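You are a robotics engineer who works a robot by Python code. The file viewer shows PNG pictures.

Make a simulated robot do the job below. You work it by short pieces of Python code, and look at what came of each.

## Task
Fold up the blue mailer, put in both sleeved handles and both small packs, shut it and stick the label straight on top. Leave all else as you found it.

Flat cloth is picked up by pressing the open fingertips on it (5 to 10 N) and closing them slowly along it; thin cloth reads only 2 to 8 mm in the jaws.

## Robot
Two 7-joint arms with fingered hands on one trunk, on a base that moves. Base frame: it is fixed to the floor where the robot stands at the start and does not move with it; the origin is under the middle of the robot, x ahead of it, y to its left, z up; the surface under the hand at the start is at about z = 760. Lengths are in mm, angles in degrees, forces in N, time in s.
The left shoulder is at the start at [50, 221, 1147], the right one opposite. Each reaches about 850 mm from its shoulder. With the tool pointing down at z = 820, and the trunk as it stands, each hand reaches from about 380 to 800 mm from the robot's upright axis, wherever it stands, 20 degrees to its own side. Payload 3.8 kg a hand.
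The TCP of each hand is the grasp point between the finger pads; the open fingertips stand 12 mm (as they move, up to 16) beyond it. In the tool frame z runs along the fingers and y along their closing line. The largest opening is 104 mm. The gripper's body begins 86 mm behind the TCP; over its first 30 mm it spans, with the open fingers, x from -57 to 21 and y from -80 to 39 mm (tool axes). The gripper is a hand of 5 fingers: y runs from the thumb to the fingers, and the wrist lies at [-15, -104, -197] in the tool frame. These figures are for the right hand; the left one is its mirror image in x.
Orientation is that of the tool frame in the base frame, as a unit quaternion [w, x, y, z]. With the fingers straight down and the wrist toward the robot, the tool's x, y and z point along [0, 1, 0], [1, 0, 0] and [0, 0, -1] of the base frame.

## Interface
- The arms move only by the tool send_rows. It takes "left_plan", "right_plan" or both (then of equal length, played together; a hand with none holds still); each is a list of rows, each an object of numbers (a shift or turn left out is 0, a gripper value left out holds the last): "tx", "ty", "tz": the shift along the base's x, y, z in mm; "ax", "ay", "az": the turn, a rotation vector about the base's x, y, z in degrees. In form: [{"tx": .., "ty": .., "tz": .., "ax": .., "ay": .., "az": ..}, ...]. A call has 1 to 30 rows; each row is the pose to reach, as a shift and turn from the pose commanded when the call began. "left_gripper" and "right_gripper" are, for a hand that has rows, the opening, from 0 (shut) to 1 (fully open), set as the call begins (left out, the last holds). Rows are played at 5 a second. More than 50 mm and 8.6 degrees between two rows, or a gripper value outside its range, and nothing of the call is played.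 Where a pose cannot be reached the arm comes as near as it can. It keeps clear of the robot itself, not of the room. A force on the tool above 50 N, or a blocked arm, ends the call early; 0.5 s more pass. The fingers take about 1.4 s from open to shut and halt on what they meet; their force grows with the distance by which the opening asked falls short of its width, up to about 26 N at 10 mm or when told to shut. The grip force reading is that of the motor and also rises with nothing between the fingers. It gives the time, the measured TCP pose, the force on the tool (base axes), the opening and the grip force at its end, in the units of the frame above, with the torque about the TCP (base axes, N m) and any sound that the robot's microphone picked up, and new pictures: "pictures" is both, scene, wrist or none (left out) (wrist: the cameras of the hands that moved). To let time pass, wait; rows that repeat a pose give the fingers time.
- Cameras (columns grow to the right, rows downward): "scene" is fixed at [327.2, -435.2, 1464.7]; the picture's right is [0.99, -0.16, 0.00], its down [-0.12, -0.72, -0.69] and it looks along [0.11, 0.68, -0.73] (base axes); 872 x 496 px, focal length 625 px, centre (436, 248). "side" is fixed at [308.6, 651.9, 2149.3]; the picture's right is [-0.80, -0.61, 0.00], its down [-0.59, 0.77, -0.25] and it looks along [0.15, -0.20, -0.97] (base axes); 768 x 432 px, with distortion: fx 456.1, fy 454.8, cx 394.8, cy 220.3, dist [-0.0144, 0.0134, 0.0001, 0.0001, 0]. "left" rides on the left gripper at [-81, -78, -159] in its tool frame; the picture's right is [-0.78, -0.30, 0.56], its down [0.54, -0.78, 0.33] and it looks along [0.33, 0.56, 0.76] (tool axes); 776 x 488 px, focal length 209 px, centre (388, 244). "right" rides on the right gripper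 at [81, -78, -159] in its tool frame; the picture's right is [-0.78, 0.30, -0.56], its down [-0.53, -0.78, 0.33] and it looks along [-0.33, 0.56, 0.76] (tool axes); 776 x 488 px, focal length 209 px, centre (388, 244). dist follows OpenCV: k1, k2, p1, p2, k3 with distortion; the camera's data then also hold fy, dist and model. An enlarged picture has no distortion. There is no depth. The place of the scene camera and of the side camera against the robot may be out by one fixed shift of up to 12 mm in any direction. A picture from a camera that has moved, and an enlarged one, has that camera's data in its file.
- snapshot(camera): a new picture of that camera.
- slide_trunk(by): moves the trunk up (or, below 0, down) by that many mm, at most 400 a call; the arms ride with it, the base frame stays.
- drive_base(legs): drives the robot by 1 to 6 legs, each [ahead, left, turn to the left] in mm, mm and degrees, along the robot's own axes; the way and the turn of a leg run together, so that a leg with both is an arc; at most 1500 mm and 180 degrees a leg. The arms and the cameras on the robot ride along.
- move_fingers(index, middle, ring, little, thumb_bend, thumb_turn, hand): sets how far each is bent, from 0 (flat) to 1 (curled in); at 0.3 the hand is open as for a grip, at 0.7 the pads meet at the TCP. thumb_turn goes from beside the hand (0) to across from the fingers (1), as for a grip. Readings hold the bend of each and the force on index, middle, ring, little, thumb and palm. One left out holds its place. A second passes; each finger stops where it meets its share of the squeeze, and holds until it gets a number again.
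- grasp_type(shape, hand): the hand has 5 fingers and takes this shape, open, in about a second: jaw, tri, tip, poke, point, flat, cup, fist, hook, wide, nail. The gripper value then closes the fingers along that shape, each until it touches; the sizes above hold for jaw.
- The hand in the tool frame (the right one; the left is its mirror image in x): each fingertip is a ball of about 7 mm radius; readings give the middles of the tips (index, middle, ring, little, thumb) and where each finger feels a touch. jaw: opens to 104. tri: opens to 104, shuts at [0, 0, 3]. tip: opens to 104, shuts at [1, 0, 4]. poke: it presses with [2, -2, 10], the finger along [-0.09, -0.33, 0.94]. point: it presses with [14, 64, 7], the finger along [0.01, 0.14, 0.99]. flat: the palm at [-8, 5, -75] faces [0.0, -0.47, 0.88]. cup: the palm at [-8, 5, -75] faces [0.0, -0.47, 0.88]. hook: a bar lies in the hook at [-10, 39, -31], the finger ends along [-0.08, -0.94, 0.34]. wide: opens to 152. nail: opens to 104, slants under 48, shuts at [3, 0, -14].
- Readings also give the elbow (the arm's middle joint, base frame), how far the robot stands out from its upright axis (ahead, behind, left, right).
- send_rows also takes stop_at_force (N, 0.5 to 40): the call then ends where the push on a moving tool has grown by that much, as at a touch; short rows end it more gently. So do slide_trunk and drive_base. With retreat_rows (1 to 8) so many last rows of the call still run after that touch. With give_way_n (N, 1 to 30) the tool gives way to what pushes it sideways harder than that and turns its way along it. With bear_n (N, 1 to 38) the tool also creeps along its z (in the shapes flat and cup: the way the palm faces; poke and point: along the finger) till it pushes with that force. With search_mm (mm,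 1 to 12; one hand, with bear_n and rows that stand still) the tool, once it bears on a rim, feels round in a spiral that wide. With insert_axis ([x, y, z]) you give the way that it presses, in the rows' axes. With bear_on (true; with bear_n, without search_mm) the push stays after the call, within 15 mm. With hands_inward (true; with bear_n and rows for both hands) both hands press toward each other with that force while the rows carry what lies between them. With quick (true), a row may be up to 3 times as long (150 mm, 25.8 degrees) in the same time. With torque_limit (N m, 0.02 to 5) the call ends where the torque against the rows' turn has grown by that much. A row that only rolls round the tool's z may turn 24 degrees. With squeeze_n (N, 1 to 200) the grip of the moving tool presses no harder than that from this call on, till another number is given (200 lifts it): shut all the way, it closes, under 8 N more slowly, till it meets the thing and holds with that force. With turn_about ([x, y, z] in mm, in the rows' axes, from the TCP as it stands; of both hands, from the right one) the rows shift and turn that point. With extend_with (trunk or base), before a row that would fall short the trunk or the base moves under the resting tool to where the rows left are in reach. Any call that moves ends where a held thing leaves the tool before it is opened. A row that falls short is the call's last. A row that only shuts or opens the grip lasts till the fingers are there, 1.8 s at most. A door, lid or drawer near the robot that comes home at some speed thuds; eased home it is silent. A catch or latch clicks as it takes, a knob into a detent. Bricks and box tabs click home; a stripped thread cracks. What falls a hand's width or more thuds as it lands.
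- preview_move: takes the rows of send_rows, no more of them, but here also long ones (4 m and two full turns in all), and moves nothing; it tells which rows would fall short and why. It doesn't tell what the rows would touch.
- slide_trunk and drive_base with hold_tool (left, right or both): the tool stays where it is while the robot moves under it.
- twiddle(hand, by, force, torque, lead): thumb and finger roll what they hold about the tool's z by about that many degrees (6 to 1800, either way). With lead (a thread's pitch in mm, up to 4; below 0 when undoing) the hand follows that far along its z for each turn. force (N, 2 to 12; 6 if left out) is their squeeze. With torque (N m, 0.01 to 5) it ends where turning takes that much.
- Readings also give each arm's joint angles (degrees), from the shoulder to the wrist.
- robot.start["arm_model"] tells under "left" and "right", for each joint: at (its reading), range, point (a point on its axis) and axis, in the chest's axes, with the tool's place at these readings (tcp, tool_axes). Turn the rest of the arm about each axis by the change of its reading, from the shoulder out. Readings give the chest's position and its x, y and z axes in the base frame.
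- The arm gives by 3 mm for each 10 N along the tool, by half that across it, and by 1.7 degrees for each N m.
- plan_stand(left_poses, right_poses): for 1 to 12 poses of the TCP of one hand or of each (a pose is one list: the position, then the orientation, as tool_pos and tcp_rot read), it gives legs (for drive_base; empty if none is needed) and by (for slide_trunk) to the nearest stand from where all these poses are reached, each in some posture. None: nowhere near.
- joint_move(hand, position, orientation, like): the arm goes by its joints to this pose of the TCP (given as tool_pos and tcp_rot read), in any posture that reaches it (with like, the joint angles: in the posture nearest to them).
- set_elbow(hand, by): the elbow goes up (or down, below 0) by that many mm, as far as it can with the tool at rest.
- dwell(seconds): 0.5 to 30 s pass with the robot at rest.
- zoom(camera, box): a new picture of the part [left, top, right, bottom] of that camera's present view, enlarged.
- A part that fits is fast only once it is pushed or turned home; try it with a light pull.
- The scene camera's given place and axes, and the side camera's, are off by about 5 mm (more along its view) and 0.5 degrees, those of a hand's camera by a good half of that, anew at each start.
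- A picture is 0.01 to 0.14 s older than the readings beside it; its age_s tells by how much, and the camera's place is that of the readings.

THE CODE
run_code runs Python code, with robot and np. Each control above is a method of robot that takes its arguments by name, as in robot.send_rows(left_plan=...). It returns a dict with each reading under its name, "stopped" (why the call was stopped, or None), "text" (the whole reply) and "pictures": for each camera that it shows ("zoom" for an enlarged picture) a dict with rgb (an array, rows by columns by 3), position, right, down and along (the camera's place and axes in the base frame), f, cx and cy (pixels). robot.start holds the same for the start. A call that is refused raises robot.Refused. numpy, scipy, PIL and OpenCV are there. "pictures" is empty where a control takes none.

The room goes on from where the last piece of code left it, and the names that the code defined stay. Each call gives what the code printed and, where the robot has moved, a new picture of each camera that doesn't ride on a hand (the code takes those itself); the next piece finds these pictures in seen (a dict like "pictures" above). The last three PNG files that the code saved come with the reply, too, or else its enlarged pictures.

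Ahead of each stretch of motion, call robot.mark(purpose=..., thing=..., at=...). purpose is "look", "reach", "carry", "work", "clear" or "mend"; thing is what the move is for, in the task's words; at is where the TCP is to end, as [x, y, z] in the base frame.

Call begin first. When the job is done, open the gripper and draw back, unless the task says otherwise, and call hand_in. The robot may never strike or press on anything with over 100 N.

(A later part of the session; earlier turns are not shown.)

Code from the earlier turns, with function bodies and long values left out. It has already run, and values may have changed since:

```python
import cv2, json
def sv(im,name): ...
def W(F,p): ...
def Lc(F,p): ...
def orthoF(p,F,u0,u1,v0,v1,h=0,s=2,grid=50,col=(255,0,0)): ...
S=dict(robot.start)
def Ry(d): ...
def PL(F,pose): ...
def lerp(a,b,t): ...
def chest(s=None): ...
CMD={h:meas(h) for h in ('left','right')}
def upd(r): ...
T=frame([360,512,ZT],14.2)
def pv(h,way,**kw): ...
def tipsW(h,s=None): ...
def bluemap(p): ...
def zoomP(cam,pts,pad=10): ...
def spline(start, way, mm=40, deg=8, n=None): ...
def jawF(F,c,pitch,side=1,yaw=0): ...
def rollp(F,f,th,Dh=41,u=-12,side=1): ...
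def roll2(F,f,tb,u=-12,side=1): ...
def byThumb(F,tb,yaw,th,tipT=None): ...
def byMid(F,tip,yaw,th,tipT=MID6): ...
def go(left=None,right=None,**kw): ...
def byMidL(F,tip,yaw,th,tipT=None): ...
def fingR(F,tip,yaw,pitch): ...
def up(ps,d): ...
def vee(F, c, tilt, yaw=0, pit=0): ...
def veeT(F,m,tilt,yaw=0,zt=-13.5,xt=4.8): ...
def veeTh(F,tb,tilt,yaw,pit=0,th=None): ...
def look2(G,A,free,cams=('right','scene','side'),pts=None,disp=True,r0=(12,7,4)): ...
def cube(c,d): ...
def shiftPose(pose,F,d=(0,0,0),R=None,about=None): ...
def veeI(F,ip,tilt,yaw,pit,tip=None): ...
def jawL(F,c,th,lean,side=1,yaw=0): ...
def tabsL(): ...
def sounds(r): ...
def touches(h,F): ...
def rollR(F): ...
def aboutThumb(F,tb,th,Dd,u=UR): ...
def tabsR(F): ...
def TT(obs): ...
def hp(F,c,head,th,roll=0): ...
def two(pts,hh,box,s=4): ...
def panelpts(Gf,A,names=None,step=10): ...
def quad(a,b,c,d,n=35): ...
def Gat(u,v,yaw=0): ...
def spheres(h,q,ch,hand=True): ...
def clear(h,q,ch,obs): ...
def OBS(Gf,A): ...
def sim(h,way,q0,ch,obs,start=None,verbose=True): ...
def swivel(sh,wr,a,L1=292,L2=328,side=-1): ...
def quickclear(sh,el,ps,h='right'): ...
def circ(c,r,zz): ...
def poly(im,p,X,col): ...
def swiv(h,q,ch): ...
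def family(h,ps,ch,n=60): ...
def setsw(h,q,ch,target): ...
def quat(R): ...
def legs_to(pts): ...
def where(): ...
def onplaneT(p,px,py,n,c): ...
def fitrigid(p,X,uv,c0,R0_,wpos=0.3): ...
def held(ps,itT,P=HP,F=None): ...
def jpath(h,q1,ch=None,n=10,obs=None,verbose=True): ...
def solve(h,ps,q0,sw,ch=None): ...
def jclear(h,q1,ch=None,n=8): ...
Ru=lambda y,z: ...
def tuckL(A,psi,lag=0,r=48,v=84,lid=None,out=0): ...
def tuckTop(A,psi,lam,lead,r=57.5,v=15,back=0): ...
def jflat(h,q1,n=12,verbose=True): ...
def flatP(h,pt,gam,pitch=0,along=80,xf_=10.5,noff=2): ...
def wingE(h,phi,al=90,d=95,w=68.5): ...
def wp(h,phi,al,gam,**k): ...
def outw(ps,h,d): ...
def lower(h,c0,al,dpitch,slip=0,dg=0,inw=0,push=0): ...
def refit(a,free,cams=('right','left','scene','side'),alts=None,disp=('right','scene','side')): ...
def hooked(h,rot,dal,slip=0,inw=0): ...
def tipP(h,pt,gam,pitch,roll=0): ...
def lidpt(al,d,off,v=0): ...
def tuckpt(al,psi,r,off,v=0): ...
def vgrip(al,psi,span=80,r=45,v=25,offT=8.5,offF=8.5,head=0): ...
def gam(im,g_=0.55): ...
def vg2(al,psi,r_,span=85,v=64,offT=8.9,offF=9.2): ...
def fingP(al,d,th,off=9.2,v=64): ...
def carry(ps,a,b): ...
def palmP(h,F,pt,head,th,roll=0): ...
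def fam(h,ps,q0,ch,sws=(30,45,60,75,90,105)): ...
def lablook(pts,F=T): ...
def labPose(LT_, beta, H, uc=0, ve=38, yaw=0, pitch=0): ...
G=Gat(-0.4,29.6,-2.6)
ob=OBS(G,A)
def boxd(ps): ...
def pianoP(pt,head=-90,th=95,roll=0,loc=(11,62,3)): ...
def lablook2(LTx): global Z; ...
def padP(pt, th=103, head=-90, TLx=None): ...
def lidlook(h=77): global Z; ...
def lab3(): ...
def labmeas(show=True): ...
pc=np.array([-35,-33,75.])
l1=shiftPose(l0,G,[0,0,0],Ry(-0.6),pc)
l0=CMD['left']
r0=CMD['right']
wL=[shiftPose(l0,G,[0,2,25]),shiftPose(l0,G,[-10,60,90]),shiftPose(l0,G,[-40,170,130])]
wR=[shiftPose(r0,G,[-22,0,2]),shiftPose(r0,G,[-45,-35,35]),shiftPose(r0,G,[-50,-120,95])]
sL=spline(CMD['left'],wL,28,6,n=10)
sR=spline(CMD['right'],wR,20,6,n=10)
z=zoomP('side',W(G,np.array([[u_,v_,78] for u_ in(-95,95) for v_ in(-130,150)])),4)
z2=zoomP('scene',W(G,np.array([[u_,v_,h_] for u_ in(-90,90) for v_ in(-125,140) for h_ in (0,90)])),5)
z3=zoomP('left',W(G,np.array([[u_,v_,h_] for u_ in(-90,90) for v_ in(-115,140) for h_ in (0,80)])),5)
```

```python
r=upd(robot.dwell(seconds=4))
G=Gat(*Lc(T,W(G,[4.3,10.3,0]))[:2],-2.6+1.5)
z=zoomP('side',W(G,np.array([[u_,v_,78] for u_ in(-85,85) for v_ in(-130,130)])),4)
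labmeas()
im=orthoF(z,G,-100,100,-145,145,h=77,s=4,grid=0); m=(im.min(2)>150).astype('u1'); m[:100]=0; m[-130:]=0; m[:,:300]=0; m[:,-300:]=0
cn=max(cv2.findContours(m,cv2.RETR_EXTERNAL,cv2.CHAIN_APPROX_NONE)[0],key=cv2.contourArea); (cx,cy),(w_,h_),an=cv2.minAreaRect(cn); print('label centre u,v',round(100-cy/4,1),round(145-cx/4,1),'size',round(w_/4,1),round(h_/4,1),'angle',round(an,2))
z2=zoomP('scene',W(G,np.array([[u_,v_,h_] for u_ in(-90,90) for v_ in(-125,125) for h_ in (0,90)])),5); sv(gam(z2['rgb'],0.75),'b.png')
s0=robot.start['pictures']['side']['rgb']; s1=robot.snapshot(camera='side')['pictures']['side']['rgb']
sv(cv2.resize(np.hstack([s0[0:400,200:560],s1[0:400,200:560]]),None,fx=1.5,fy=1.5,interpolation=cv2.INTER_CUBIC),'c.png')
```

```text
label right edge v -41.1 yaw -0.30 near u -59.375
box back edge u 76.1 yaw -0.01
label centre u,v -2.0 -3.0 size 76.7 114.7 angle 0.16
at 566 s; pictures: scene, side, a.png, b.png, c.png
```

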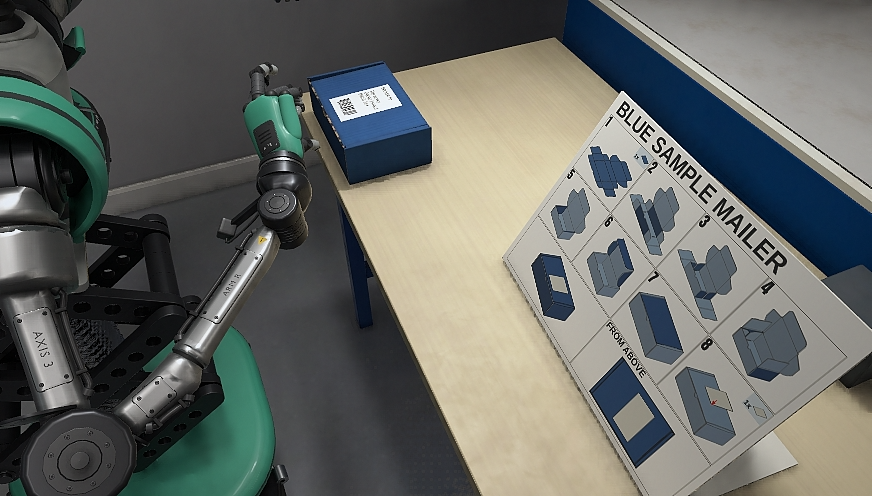

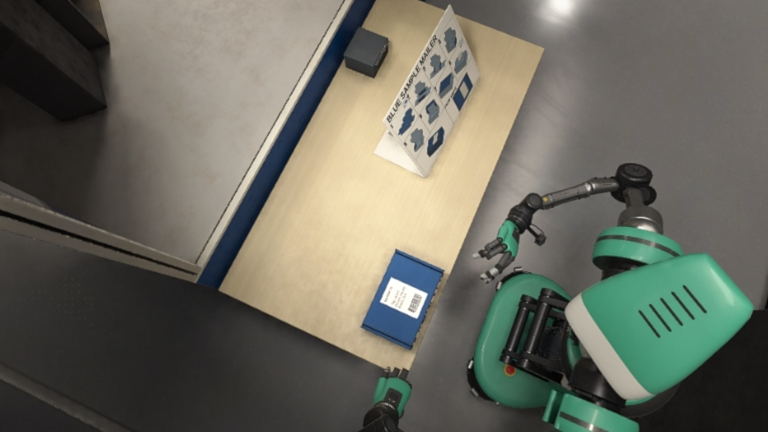

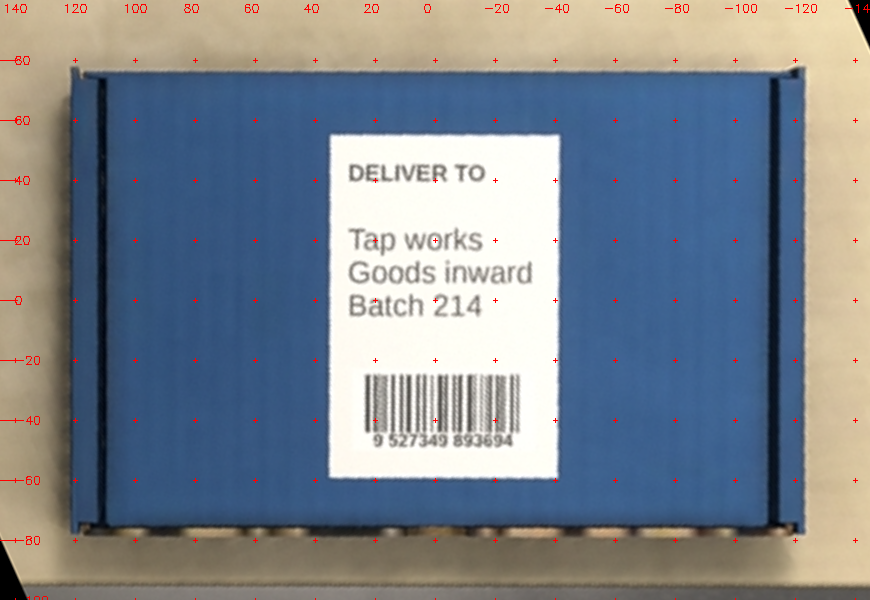

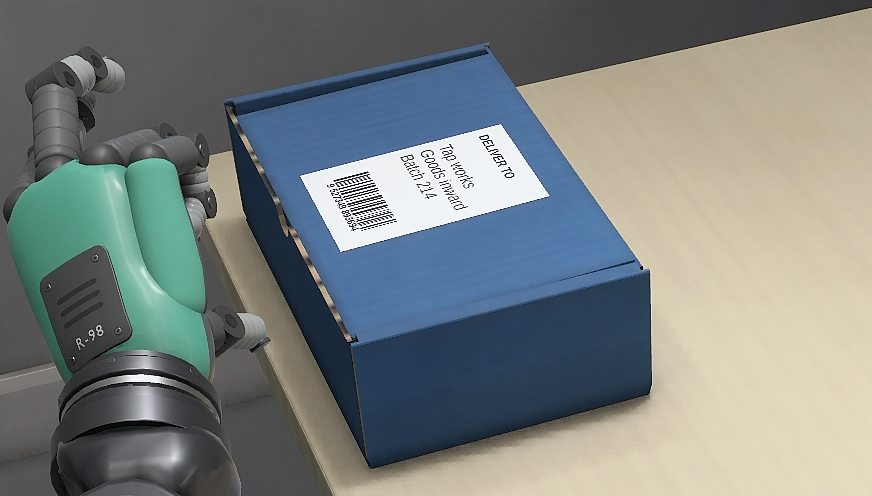

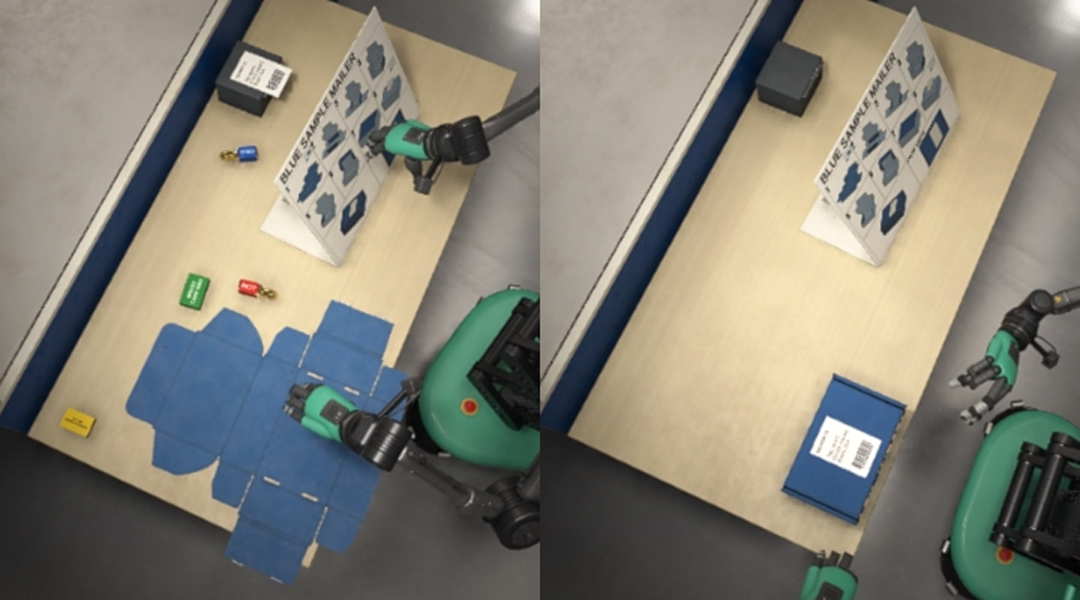

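Request:
hand_in()

```text
Handed in.
```

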